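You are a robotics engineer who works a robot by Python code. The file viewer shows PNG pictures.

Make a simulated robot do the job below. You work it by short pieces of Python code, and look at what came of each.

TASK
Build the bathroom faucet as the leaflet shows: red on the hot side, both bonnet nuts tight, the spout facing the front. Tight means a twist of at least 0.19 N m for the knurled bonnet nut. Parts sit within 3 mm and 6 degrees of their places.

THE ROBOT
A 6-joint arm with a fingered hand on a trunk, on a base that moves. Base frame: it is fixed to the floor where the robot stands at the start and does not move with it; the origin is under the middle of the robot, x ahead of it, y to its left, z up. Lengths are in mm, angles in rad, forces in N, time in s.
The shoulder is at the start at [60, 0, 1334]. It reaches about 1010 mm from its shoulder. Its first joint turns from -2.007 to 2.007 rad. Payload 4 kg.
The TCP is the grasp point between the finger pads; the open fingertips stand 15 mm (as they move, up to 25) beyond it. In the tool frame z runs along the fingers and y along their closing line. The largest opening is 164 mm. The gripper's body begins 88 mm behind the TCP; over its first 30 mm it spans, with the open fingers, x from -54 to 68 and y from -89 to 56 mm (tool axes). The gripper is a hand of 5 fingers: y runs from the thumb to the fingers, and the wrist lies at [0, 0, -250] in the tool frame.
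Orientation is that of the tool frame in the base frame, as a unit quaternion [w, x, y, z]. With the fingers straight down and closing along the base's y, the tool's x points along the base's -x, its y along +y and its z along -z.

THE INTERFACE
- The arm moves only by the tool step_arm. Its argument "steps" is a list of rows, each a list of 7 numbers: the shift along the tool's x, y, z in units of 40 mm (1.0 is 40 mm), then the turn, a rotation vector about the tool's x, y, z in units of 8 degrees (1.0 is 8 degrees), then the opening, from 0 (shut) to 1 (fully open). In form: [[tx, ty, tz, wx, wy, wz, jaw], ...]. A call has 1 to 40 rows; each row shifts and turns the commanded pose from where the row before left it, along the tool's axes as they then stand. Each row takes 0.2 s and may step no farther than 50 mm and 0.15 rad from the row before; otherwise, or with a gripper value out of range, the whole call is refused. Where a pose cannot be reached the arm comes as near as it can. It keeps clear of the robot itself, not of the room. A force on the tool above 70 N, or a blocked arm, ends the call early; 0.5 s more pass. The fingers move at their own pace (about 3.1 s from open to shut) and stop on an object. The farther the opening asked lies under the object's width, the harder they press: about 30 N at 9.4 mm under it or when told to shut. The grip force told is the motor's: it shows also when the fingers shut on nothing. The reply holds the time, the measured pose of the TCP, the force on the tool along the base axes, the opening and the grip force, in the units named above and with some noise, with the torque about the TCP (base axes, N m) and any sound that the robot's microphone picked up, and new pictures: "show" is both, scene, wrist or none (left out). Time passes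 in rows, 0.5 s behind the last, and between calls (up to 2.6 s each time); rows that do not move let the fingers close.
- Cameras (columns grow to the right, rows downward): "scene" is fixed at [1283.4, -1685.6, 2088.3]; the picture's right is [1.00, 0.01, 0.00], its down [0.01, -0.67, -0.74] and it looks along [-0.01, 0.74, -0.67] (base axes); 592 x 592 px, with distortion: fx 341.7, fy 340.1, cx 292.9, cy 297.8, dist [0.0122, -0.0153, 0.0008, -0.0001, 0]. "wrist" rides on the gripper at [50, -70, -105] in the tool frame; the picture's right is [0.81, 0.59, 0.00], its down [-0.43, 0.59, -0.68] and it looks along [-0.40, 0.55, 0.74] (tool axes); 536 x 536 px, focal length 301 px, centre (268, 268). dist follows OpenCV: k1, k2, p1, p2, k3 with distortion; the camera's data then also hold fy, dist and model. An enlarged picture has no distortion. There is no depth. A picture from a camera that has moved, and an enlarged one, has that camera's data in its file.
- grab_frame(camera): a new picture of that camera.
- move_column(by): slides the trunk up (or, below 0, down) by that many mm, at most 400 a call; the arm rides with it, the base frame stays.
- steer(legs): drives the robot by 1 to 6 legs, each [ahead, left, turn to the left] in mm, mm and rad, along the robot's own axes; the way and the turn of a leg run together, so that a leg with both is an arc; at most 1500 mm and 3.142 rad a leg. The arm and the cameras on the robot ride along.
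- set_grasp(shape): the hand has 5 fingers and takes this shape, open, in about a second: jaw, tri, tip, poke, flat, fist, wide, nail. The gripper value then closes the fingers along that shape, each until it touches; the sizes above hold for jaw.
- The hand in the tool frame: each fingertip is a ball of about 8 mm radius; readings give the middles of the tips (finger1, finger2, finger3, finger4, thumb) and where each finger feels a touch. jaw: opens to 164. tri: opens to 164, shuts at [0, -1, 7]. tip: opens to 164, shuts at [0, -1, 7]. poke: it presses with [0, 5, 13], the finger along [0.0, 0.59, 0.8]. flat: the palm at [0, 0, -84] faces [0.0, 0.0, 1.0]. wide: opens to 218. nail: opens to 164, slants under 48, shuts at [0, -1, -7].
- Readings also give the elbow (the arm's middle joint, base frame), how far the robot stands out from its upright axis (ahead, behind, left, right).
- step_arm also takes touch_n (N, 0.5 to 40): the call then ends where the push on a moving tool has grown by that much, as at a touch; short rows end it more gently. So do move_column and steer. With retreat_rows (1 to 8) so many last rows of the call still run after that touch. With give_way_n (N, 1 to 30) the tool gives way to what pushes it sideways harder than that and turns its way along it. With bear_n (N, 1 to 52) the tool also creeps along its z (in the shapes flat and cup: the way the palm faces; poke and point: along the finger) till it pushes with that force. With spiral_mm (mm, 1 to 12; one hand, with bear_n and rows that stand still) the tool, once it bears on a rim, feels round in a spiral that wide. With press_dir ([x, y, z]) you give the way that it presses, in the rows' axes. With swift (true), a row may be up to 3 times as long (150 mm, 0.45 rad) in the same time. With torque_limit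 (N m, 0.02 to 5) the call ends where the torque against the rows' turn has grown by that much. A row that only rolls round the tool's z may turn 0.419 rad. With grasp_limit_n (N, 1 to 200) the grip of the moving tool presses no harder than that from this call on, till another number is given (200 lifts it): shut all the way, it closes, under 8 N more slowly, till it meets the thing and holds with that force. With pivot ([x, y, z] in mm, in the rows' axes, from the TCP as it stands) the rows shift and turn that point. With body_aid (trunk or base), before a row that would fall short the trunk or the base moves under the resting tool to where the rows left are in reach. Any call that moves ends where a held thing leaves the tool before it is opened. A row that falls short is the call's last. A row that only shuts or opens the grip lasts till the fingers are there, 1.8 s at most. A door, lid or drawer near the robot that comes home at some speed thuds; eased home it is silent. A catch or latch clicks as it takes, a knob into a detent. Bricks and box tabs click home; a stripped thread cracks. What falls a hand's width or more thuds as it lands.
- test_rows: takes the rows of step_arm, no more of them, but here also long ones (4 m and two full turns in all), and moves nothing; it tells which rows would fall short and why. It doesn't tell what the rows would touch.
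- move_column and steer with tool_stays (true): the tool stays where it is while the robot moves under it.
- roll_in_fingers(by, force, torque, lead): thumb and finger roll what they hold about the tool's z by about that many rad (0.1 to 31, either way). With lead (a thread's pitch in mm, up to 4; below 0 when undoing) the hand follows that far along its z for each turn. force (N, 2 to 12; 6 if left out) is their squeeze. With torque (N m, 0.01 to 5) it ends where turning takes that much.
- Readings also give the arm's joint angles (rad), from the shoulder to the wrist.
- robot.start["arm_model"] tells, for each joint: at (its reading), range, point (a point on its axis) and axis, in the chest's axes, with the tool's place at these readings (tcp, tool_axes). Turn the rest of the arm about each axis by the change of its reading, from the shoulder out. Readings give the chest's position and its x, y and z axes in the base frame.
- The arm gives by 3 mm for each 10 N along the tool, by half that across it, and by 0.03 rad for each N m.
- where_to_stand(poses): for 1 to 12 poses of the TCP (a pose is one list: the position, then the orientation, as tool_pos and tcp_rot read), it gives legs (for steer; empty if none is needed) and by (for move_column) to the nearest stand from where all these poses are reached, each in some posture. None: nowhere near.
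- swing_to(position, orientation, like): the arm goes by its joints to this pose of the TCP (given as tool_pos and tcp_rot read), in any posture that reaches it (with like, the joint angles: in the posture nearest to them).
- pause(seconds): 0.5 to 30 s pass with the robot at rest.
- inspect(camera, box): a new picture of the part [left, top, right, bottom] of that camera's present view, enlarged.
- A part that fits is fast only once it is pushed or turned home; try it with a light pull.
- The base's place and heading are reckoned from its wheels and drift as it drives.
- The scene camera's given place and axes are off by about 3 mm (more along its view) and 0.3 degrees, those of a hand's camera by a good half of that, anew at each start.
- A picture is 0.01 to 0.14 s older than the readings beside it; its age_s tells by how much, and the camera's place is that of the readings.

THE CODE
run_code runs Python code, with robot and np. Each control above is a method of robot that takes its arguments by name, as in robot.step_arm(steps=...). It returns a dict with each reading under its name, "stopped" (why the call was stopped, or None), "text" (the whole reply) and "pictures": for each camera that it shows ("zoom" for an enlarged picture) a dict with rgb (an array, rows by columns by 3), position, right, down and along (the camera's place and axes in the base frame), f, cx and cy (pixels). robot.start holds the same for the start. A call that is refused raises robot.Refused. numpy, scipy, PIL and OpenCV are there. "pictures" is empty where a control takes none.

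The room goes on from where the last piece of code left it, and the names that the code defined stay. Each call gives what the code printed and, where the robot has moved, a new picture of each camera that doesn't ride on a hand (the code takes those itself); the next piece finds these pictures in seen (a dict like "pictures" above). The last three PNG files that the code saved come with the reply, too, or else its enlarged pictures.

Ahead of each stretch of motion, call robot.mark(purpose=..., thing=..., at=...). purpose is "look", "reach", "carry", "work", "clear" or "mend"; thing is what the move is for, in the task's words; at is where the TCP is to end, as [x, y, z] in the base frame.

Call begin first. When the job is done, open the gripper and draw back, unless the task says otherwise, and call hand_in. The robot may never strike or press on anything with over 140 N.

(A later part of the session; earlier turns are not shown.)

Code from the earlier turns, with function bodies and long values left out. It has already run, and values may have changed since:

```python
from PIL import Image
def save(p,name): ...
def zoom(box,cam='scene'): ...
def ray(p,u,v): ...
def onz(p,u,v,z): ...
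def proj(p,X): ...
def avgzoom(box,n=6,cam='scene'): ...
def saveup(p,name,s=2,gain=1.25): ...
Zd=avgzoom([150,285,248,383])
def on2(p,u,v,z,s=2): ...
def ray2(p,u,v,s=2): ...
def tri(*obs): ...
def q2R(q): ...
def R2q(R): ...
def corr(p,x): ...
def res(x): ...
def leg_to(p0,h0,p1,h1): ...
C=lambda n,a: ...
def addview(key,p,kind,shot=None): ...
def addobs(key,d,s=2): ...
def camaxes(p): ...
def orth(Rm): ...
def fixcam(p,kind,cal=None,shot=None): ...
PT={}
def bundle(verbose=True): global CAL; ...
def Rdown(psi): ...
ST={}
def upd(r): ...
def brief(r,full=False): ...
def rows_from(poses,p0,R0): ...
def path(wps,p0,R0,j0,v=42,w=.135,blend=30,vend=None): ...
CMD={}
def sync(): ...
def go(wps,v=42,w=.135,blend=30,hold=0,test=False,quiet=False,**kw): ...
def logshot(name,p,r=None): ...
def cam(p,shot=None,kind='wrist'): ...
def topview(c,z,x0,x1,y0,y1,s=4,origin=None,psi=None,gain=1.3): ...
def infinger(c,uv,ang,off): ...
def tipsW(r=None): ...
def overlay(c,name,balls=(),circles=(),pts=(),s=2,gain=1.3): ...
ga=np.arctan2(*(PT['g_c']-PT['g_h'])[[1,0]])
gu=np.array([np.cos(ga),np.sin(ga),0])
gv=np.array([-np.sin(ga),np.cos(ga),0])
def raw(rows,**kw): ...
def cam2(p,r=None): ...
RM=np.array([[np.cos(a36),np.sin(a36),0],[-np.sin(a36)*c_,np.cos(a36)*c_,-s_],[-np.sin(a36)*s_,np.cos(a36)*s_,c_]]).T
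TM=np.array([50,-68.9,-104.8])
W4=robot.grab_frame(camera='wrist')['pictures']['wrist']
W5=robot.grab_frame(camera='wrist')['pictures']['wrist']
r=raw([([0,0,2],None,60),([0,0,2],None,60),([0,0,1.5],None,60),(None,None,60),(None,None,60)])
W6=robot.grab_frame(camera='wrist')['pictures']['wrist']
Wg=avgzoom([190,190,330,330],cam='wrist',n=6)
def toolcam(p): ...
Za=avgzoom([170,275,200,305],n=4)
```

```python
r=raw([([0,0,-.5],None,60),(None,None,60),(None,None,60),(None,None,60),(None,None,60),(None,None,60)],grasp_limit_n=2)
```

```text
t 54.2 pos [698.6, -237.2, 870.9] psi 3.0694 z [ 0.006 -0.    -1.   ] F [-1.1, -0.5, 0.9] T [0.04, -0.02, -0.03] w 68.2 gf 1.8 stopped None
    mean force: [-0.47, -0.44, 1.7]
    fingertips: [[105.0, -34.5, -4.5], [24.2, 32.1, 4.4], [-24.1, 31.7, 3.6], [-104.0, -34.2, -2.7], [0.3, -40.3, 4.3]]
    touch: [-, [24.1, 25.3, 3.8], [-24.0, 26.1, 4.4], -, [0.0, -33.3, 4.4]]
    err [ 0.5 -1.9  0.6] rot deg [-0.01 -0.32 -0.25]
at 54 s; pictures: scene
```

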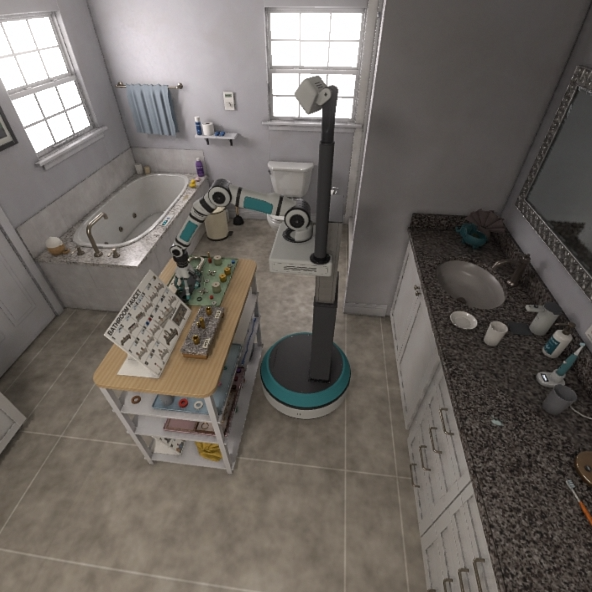

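```python
robot.mark(purpose='carry',thing='gasket',at=[852,-582,905])
CMD['p']+=[0,-.8,0]
r=go([(CMD['p']+[0,0,20]+gv*1.5,None,None)],v=6,hold=3)
W5=robot.grab_frame(camera='wrist')['pictures']['wrist']; saveup(W5,'a.png'); logshot('s14',W5)
```

```text
t 55.4 pos [698.0, -236.7, 881.7] psi 3.0694 z [ 0.004  0.001 -1.   ] F [0.6, 0.7, 0.5] T [-0.02, 0.04, -0.02] w 66.5 gf 1.8 stopped stopped in row 4: the held thing left the tool; the commanded pose is now the measured one
    fingertips: [[109.4, -35.4, -7.0], [24.5, 32.4, 3.2], [-22.2, 32.6, 3.0], [-110.9, -35.7, -9.5], [0.3, -38.4, 3.2]]
    stopped in row 4: the held thing left the tool; the commanded pose is now the measured one
    err [ 1.4 -0.7 -8.6] rot deg [ 0.07 -0.25 -0.25]
s14 cam in tool [  48.8  -69.1 -105. ] axes [-179.92   42.5  -144.22]
at 56 s; pictures: scene, a.png
```

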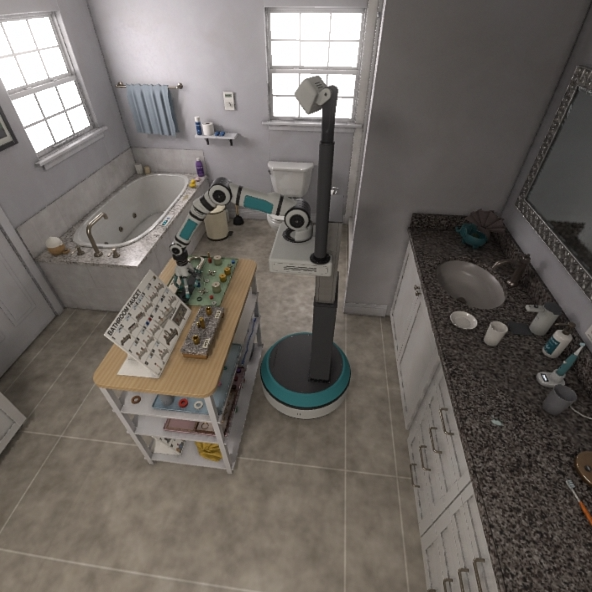

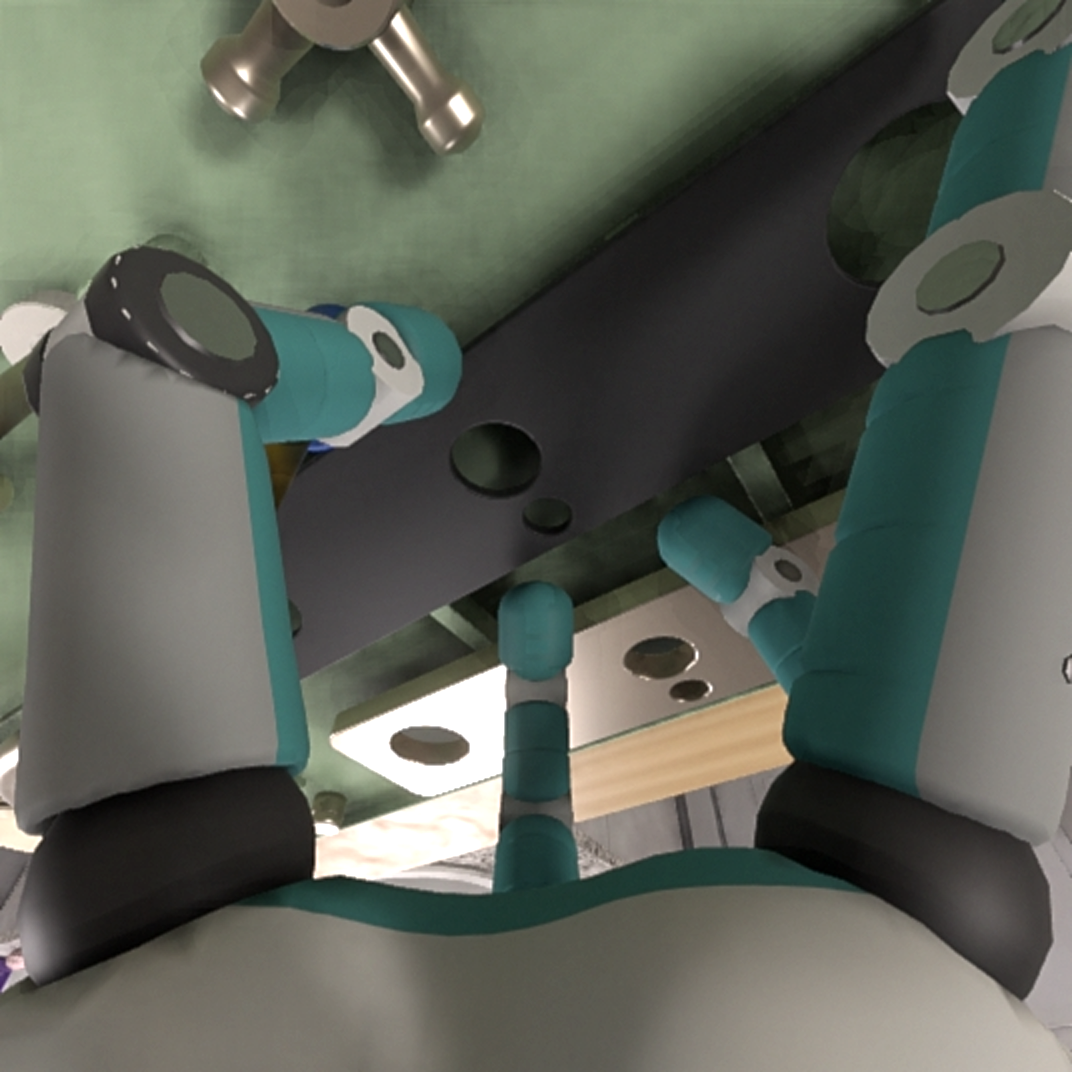

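```python
sync(); CMD['j']=60/164
c=cam(cam2(W5))
gm=on2(c,496,460,868.3); gs=on2(c,547.5,516,868.3); plm=on2(c,661,658,874.3)
for X in (gm,gs,plm): print(X,((X-PT['g_m'])@gu).round(1),((X-PT['g_m'])@gv).round(1))
Image.fromarray(topview(c,868.3,-130,60,-70,90,5,PT['g_m'],ga,1.8)).save('a.png')
robot.mark(purpose='mend',thing='gasket (left on its rails by too light a pinch)',at=[699,-236,881])
r=go([(CMD['p']+[0,0,14],Rdown(ga+np.radians(1.3)+np.pi/2),None)],v=12)
r=upd(robot.set_grasp(shape='tip')); CMD['j']=1.
r=raw([(None,None,64)],grasp_limit_n=10)
Za=avgzoom([170,272,200,302],n=6); overlay(cam(Za,kind='scene'),'b.png',[(t,6) for t in tipsW()],gain=1.6)
```

```text
[ 705.932 -231.437  868.3  ] -2.3 -8.3
[ 684.553 -229.684  868.3  ] -2.5 13.1
[ 621.692 -223.106  874.3  ] -1.6 76.3
t 56.8 pos [697.7, -236.8, 895.5] psi 3.0694 z [ 0.004  0.001 -1.   ] F [-0.6, -0.5, 0.3] T [-0.01, -0.01, 0.03] w 61.4 gf 0.2 stopped None
    fingertips: [[107.2, -35.0, -6.2], [21.5, 31.5, 1.2], [-21.3, 30.0, -1.1], [-110.3, -35.4, -8.8], [0.2, -37.2, -0.1]]
    err [-0.3 -0.1 -0.2] rot deg [ 0.07 -0.25 -0.25]
t 60.3 pos [697.6, -236.8, 895.5] psi 3.0694 z [ 0.004  0.001 -1.   ] F [-0.9, -0.7, 0.4] T [-0.02, 0.03, -0.02] w 63.8 gf 0.1 stopped None
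    mean force: [0.03, 0.06, -0.11]
    fingertips: [[111.1, -36.2, -9.4], [21.4, 29.4, 5.1], [-20.9, 29.8, 5.8], [-110.5, -35.7, -9.5], [-0.9, -37.7, 4.8]]
    err [-0.4 -0.1 -0.2] rot deg [ 0.07 -0.25 -0.25]
at 60 s; pictures: scene, a.png, b.png
```

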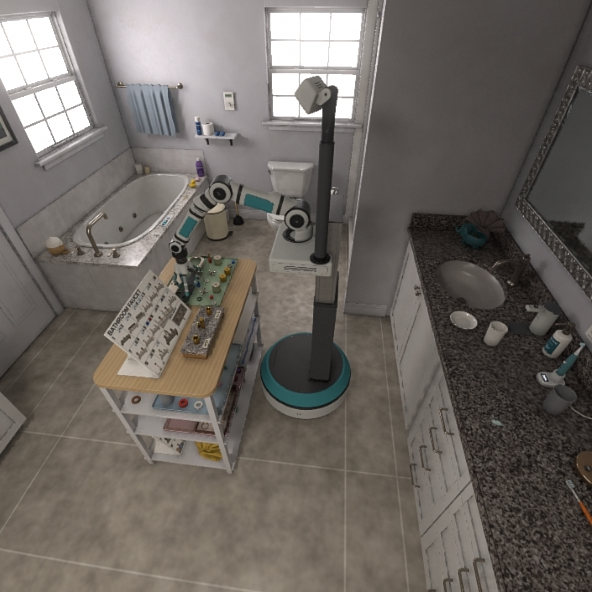

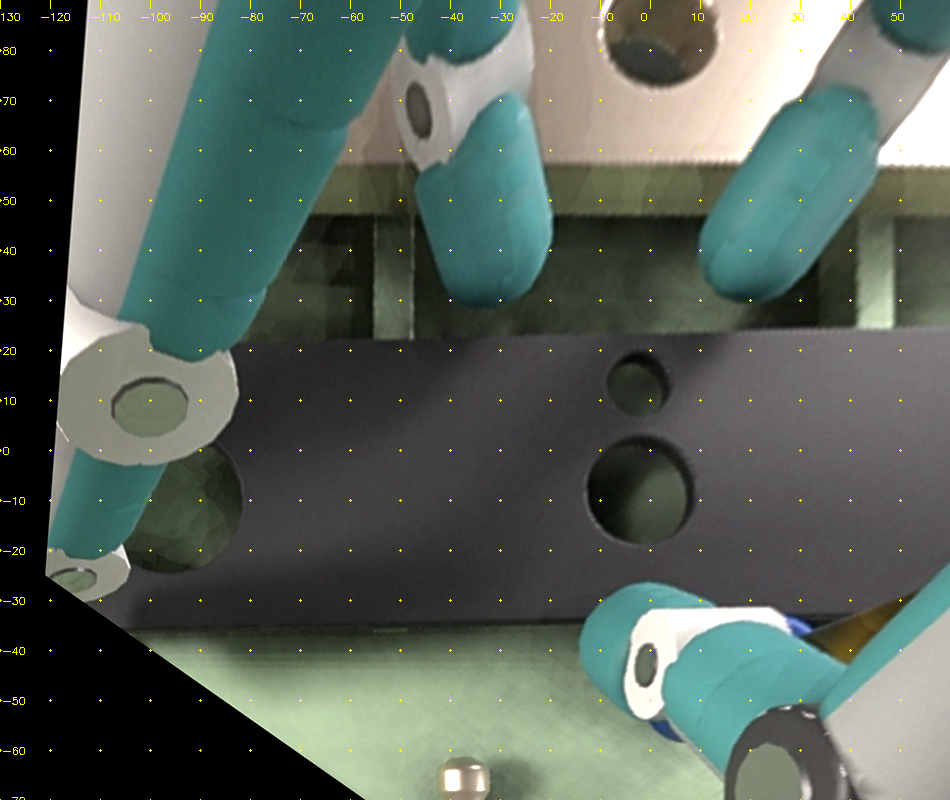

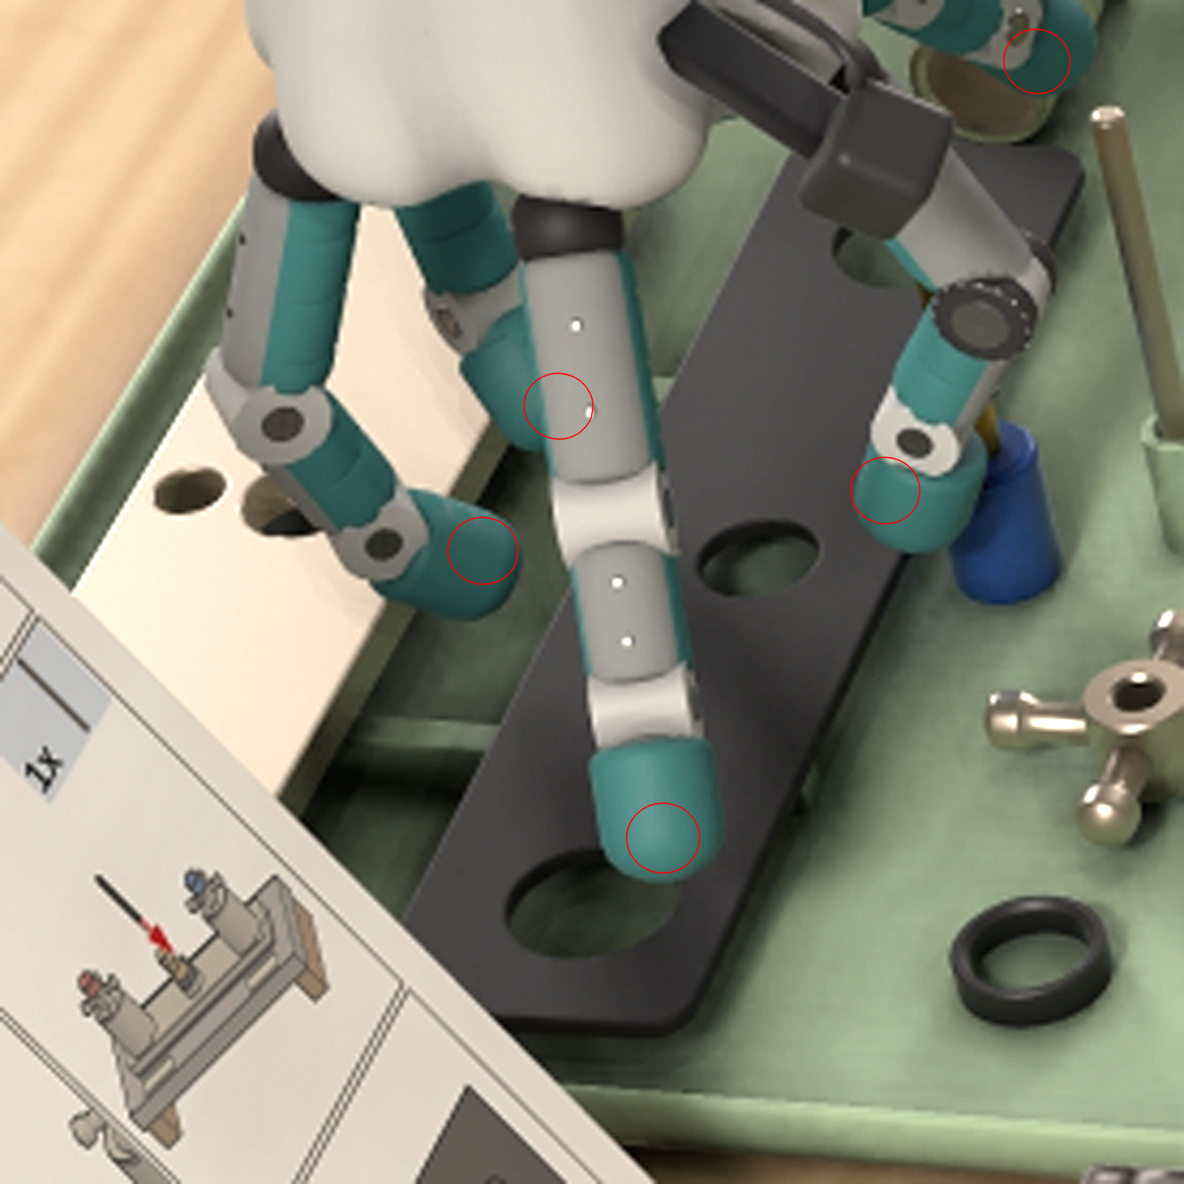

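```python
T_=np.r_[(CMD['p']-gv*1.2)[:2],880.2]
r=go([(T_,None,None)],v=5,touch_n=3)
r=raw([(None,None,0),(None,None,0),(None,None,0),(None,None,0)],grasp_limit_n=10)
W5=robot.grab_frame(camera='wrist')['pictures']['wrist']; saveup(W5,'a.png'); logshot('s15',W5)
Za=avgzoom([170,275,200,305],n=6); overlay(cam(Za,kind='scene'),'b.png',[(t,6) for t in tipsW()],gain=1.6)
```

```text
t 61.8 pos [699.4, -235.6, 879.7] psi 3.0694 z [ 0.004  0.001 -1.   ] F [0.1, -0.2, 0.0] T [0.0, -0.01, 0.01] w 65.0 gf 0.1 stopped None
    fingertips: [[111.1, -36.2, -9.4], [22.8, 32.2, 7.4], [-22.9, 32.7, 5.7], [-112.5, -37.3, -10.3], [-0.2, -39.5, 6.4]]
    err [ 0.2  1.2 -0.5] rot deg [ 0.07 -0.25 -0.25]
t 63.3 pos [699.5, -236.2, 882.4] psi 3.0709 z [ 0.004  0.001 -1.   ] F [-1.4, -0.3, 3.9] T [0.02, -0.07, 0.01] w 53.5 gf 8.7 stopped None
    mean force: [-0.21, 0.26, 1.67]
    fingertips: [[111.0, -36.1, -9.8], [21.6, 29.6, 6.6], [-16.0, 22.9, 7.8], [-112.5, -37.3, -10.3], [0.6, -37.9, 6.5]]
    touch: [-, -, [-17.0, 19.2, 14.9], -, [0.2, -37.5, 14.6]]
    err [0.3 0.6 2.2] rot deg [ 0.07 -0.25 -0.17]
s15 cam in tool [  46.9  -67.5 -104.5] axes [-179.86   42.57 -144.14]
at 63 s; pictures: scene, a.png, b.png
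```

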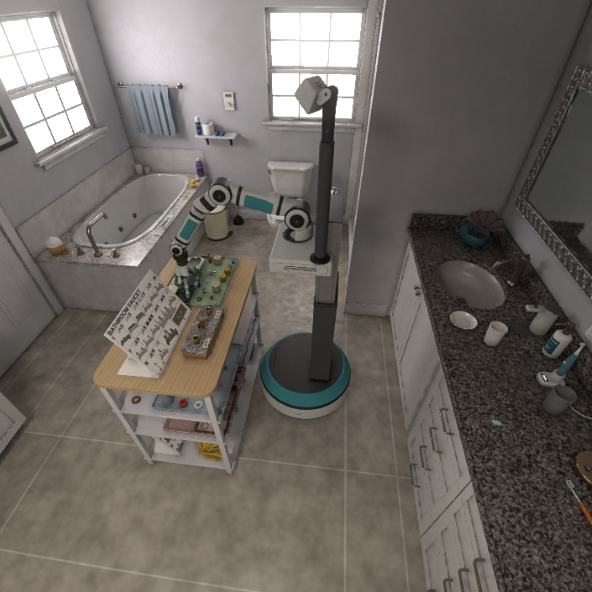

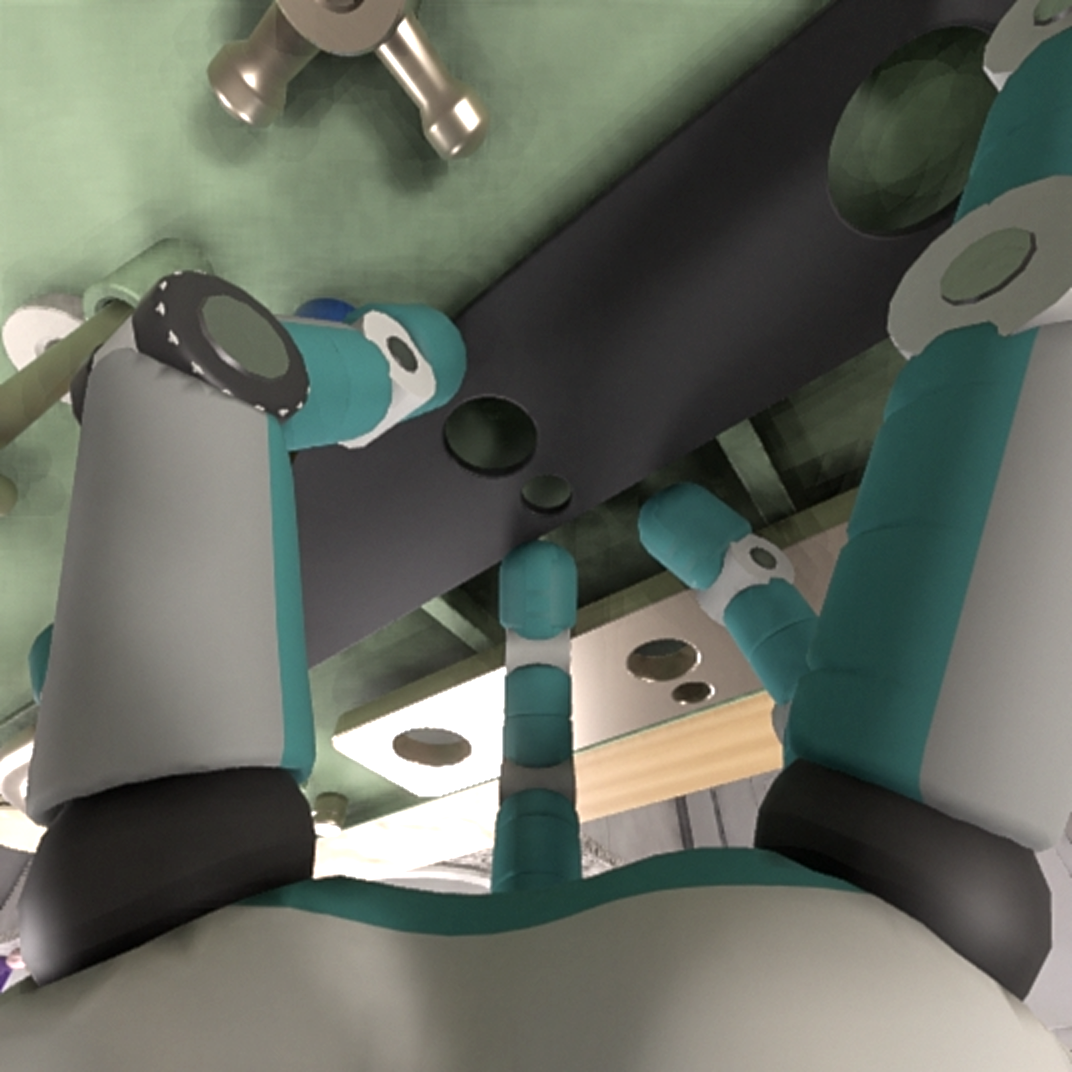

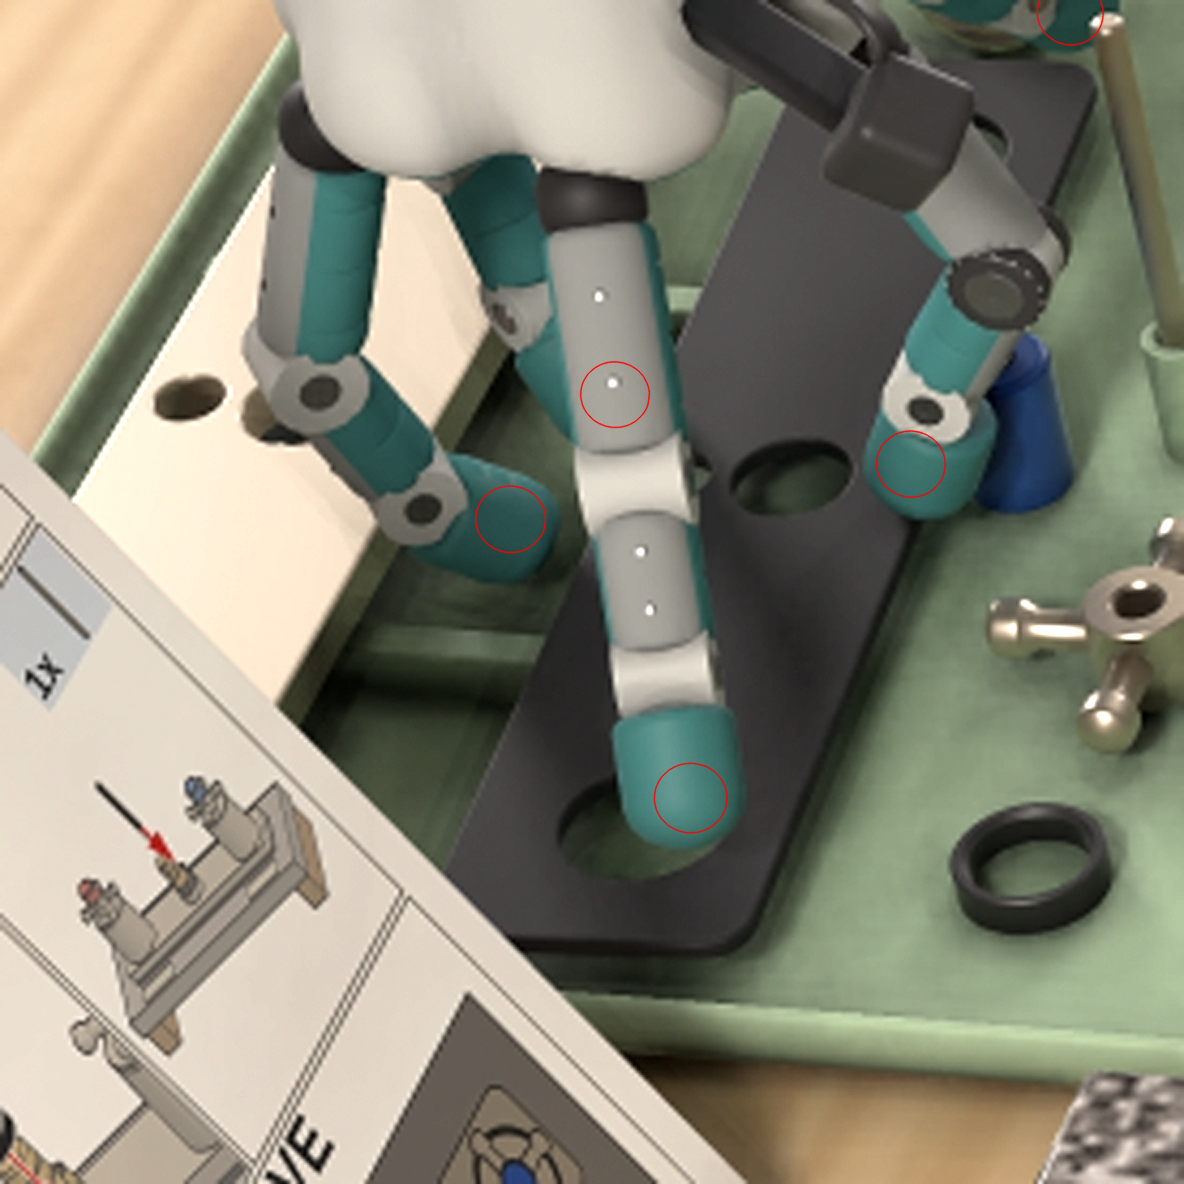

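```python
r=upd(robot.pause(seconds=0.5)); brief(r)
W5=robot.grab_frame(camera='wrist')['pictures']['wrist']; saveup(W5,'a.png'); logshot('s16',W5)
Za=avgzoom([170,275,200,305],n=6); overlay(cam(Za,kind='scene'),'b.png',[(t,6) for t in tipsW()],gain=1.6)
```

```text
t 63.9 pos [699.4, -236.4, 881.0] psi 3.0723 z [ 0.001  0.001 -1.   ] F [1.1, 1.2, 2.8] T [0.0, -0.11, 0.04] w 53.4 gf 10.6 stopped None
    mean force: [0.84, 0.63, 2.54]
    fingertips: [[100.8, -33.0, -1.5], [15.9, 23.3, 3.5], [-14.9, 23.0, 6.0], [-103.3, -34.7, -3.2], [-0.7, -36.6, 5.9]]
    touch: [-, [19.2, 19.6, 13.0], [-15.9, 20.5, 15.4], -, [3.6, -37.9, 14.3]]
s16 cam in tool [  48.2  -68.6 -105.7] axes [-179.86   42.62 -144.03]
at 64 s; pictures: scene, a.png, b.png
```

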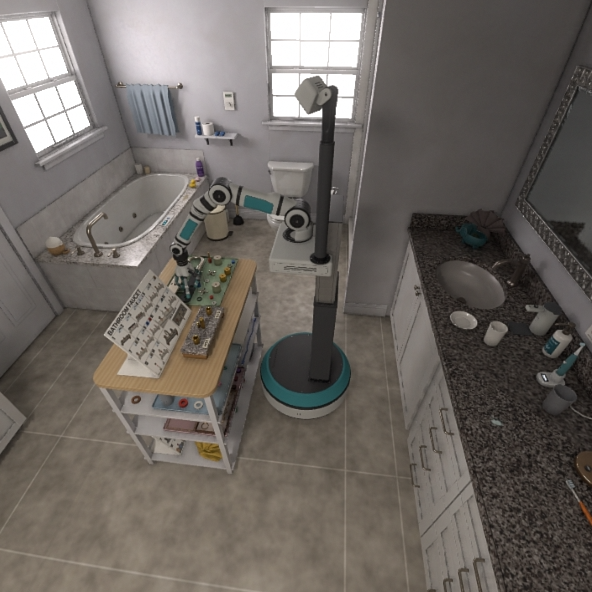

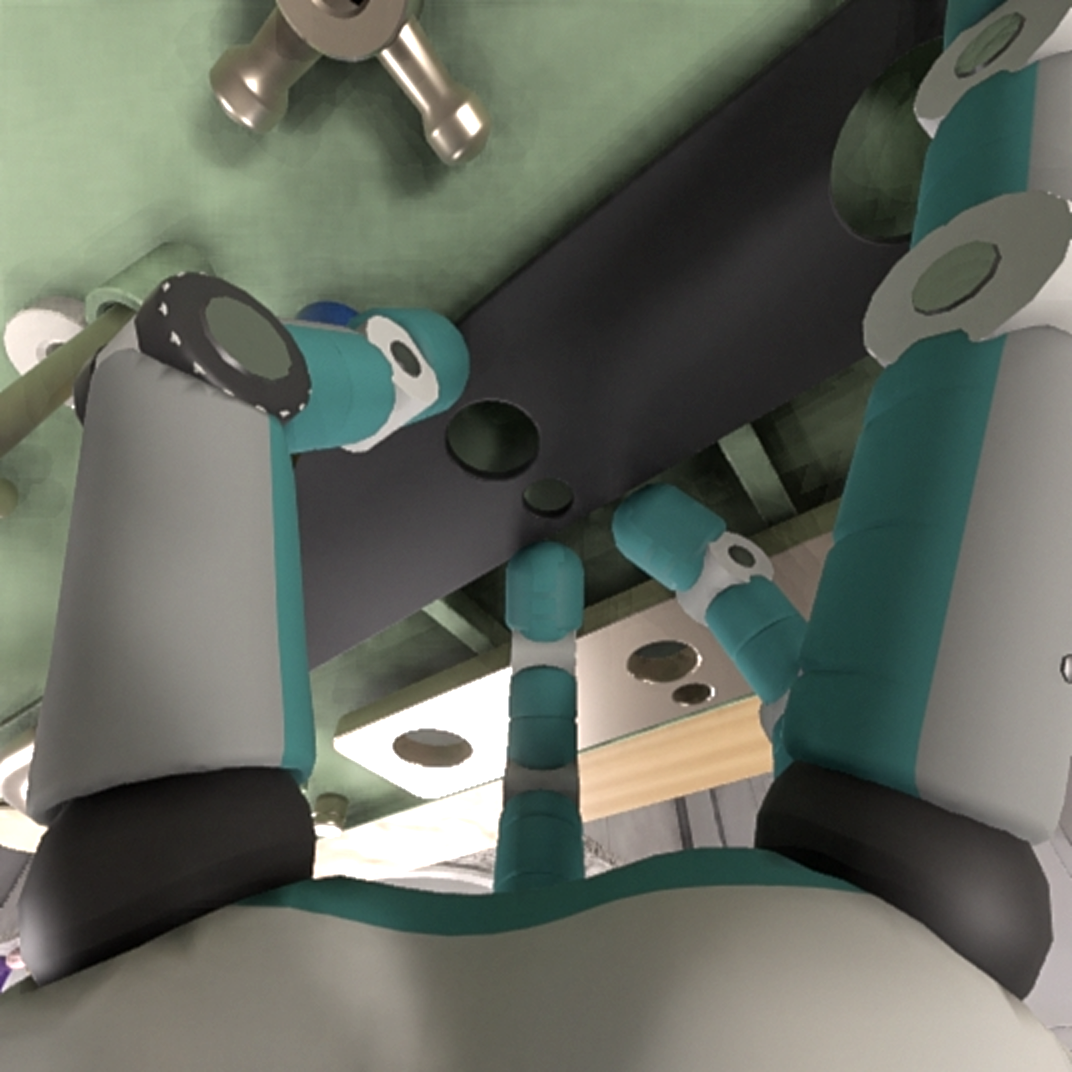

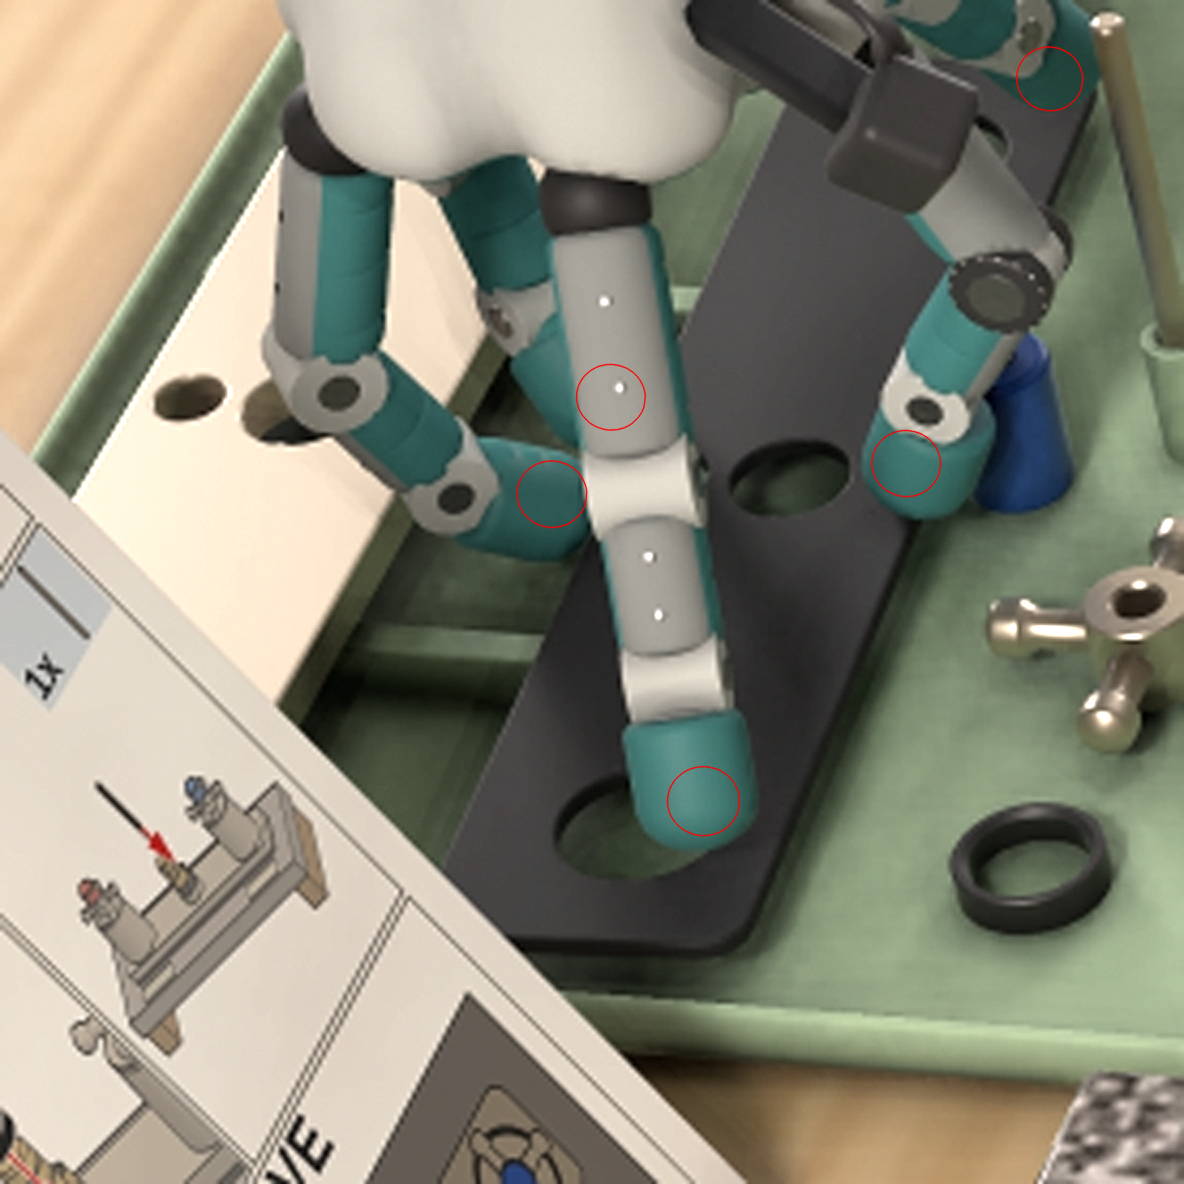

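```python
robot.mark(purpose='carry',thing='gasket',at=[852,-582,905])
r=go([(CMD['p']+[0,0,5]+gv*3,None,None),(CMD['p']+[0,0,22]+gv*6,None,None)],v=6,blend=3,hold=3)
W5=robot.grab_frame(camera='wrist')['pictures']['wrist']; saveup(W5,'a.png'); logshot('s17',W5)
Za=avgzoom([165,268,205,308],n=6); overlay(cam(Za,kind='scene'),'b.png',[(t,6) for t in tipsW()],gain=1.6)
```

```text
t 65.8 pos [692.9, -236.1, 901.9] psi 3.0709 z [-0.004  0.002 -1.   ] F [0.4, -0.7, -0.4] T [0.04, -0.02, 0.0] w 52.2 gf 9.3 stopped None
    mean force: [0.1, -0.2, -0.75]
    fingertips: [[88.7, -29.0, 4.8], [15.7, 19.7, 3.3], [-14.0, 24.4, 5.9], [-89.6, -28.9, 4.1], [0.7, -35.3, 6.0]]
    touch: [-, -, [-15.7, 20.0, 15.3], -, [-1.8, -37.3, 13.8]]
    err [-0.3  0.2 -0.3] rot deg [ 0.09  0.24 -0.17]
s17 cam in tool [  48.6  -68.6 -103.9] axes [-179.96   42.48 -144.06]
at 66 s; pictures: scene, a.png, b.png
```

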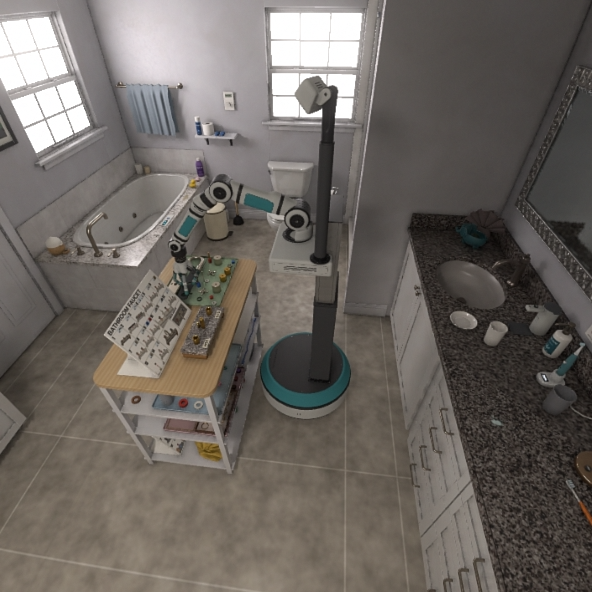

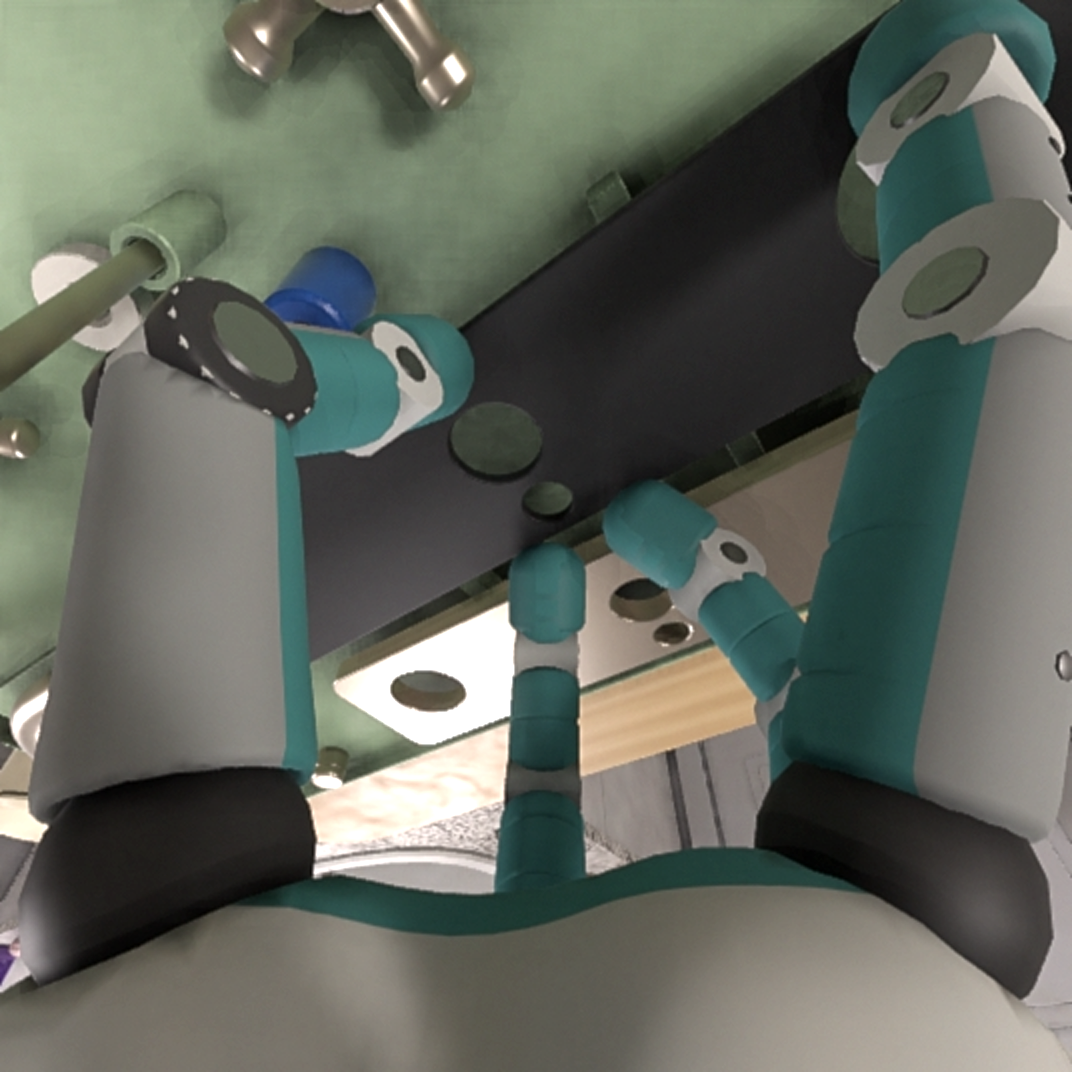

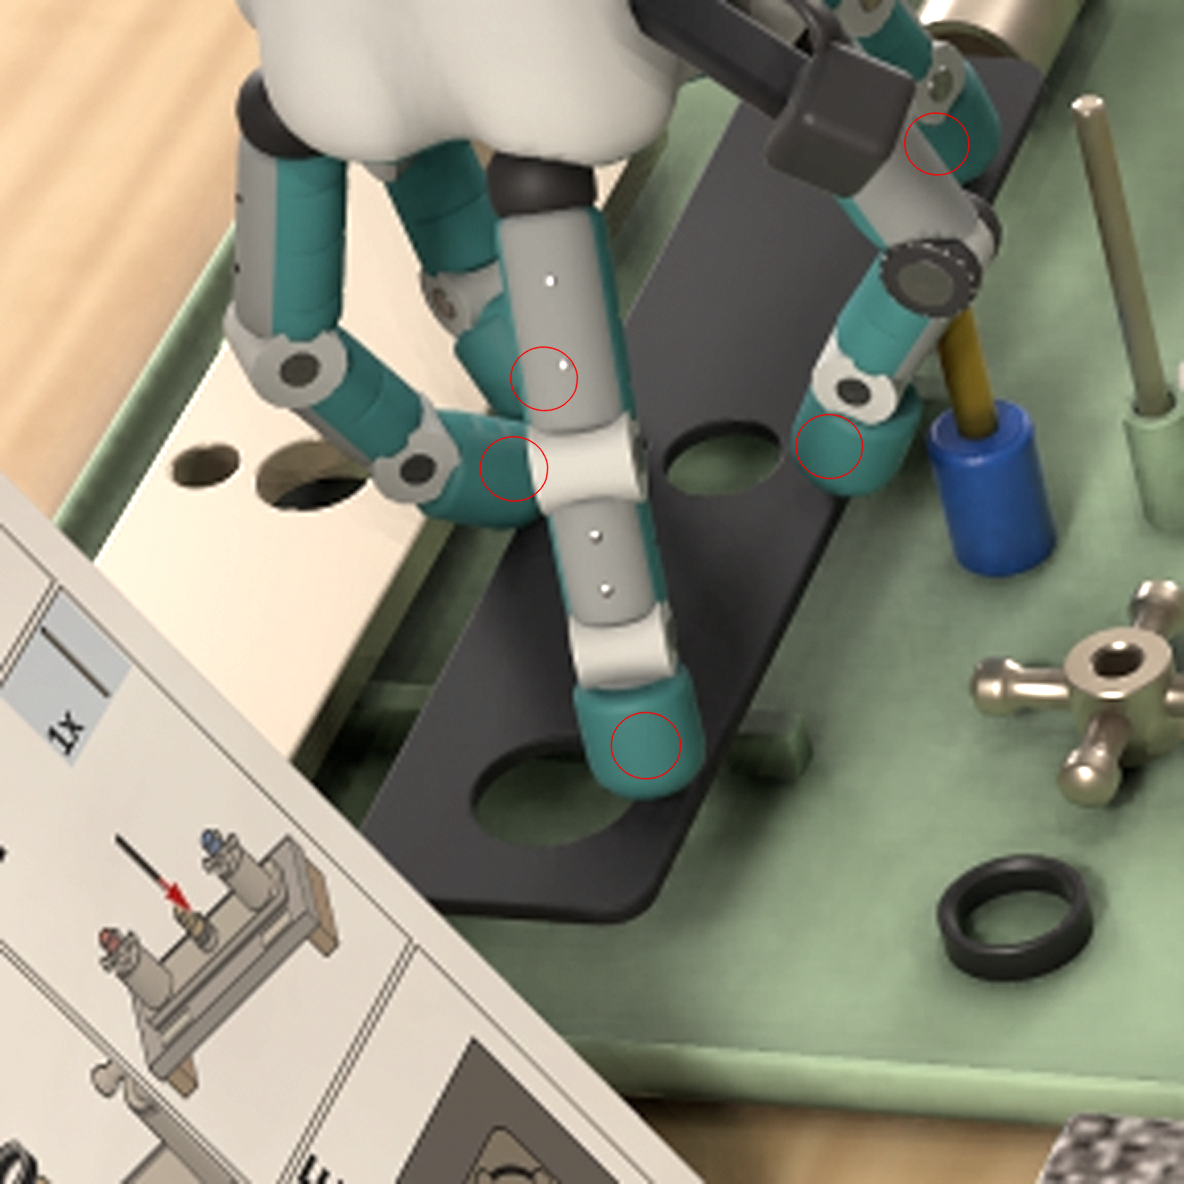

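```python
def onvert(c,uv,xy):
    o,d=ray2(c,*uv); t=((np.array(xy[:2])-o[:2])@d[:2])/(d[:2]@d[:2]); X=o+t*d; return X,np.linalg.norm(X[:2]-np.array(xy[:2]))
cd=cam(Zd,kind='scene'); zc=PT['cold'][2]
hot=on2(cd,550,633,zc); cold=on2(cd,704,286,zc); mid=(hot+cold)/2
print(hot,cold,PT['cold'],np.linalg.norm(hot-cold),np.degrees(np.arctan2(*(cold-hot)[[1,0]])))
print('post',onvert(cd,(618,408),mid)); da=(cold-hot)/np.linalg.norm(cold-hot); dn=np.array([da[1],-da[0],0])
print('tube',onvert(cd,(579,458),mid-21.7*dn))
print('base of hot',onvert(cd,(567,695),hot),'base post',onvert(cd,(642,512),mid))
cs=cam(Za,kind='scene'); cw=cam(cam2(W5))
gmW,e=tri((cs,724,458),(cw,496,440)); print(gmW,e,'tool',ST['R'].T@(gmW-ST['p']))
Wg=avgzoom([190,170,330,310],cam='wrist',n=4); saveup(Wg,'a.png',gain=1.9)
Zg=avgzoom([165,268,205,308],n=8); saveup(Zg,'b.png',gain=1.9)
```

```text
[ 849.426 -674.017  935.037] [ 868.964 -484.967  935.037] [ 868.549 -484.856  935.037] 190.0565899498687 84.099526109782
post (array([ 858.763, -579.665,  959.484]), np.float64(0.4658635522608774))
tube (array([ 837.424, -577.339,  929.045]), np.float64(0.20191456987435896))
base of hot (array([ 849.25 , -674.095,  900.029]), np.float64(0.1925007761735974)) base post (array([ 857.967, -579.984,  901.471]), np.float64(1.322772542565956))
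[ 705.636 -235.143  889.32 ] [0.3, 0.3] tool [ -1.838 -12.69   12.528]
at 66 s; pictures: a.png, b.png
```

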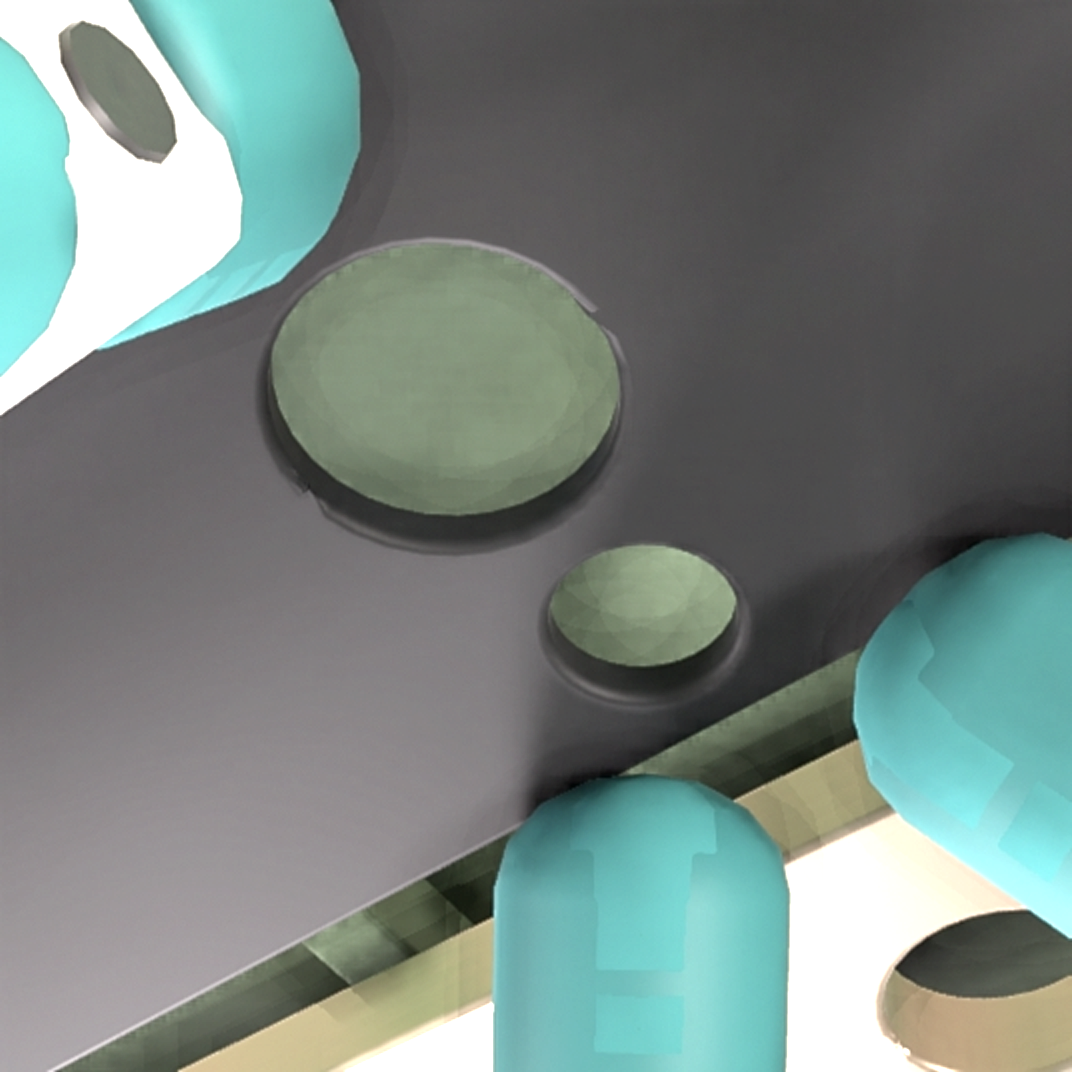

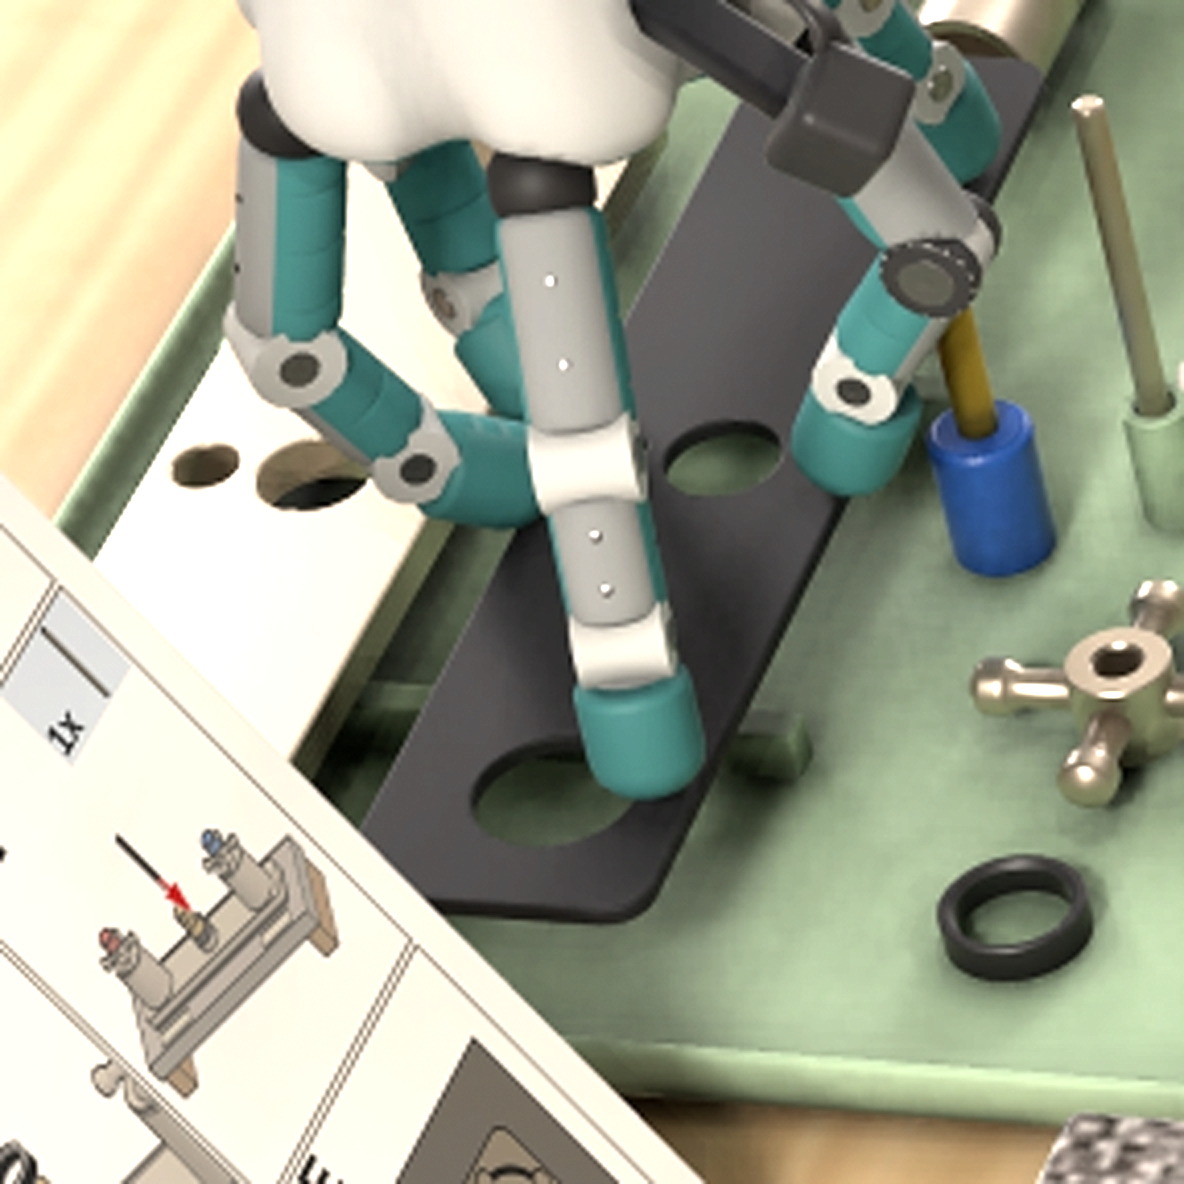

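```python
cs=cam(Zg,kind='scene')
gh_=on2(cs,560,793,gmW[2]); print(gh_,np.linalg.norm(gh_-gmW),np.degrees(np.arctan2(*(gmW-gh_)[[1,0]])), np.degrees(np.arctan2(ST['R'][1,1],ST['R'][0,1]))-90)
gang=np.arctan2(*(gmW-gh_)[[1,0]]); dpsi=gang-(np.arctan2(ST['R'][1,1],ST['R'][0,1])-np.pi/2)
DA=np.arctan2(da[1],da[0]); PSI=DA-dpsi+np.pi/2
gin=ST['R'].T@(gmW-ST['p'])
Rg=Rdown(PSI); T_=np.r_[mid[:2],0]-Rg@gin; T_[2]=984; print(T_)
sync_p=ST['p'].copy()
r=go([(np.r_[CMD['p'][:2]+[-3,0],992],None,None),([835,-330,998],Rg,None),([T_[0],T_[1]+30,995],None,None),(T_,None,None)],v=24,blend=40,hold=2)
W5=robot.grab_frame(camera='wrist')['pictures']['wrist']; saveup(W5,'a.png'); logshot('s18',W5)
Za=avgzoom([172,292,232,352],n=6); overlay(cam(Za,kind='scene'),'b.png',[(t,6) for t in tipsW()],gain=1.6)
```

```text
[ 699.601 -331.398  889.32 ] 96.44433501829808 86.41245991855692 85.94980738967001
[ 846.38  -579.913  984.   ]
t 71.0 pos [847.2, -580.8, 983.9] psi 3.0397 z [-0.003  0.    -1.   ] F [0.1, 0.5, -0.8] T [-0.01, 0.02, 0.0] w 51.7 gf 9.9 stopped None
    mean force: [-0.31, -0.24, -0.85]
    fingertips: [[88.7, -29.0, 4.8], [15.7, 19.7, 3.3], [-14.0, 24.4, 5.9], [-89.6, -28.9, 4.1], [0.3, -34.8, 6.5]]
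    touch: [-, -, [-15.7, 20.8, 14.5], -, [-4.4, -37.0, 14.1]]
    err [ 0.8 -0.9 -0.1] rot deg [0.01 0.16 0.52]
s18 cam in tool [  48.7  -67.8 -105.4] axes [-179.96   42.45 -143.92]
at 71 s; pictures: scene, a.png, b.png
```

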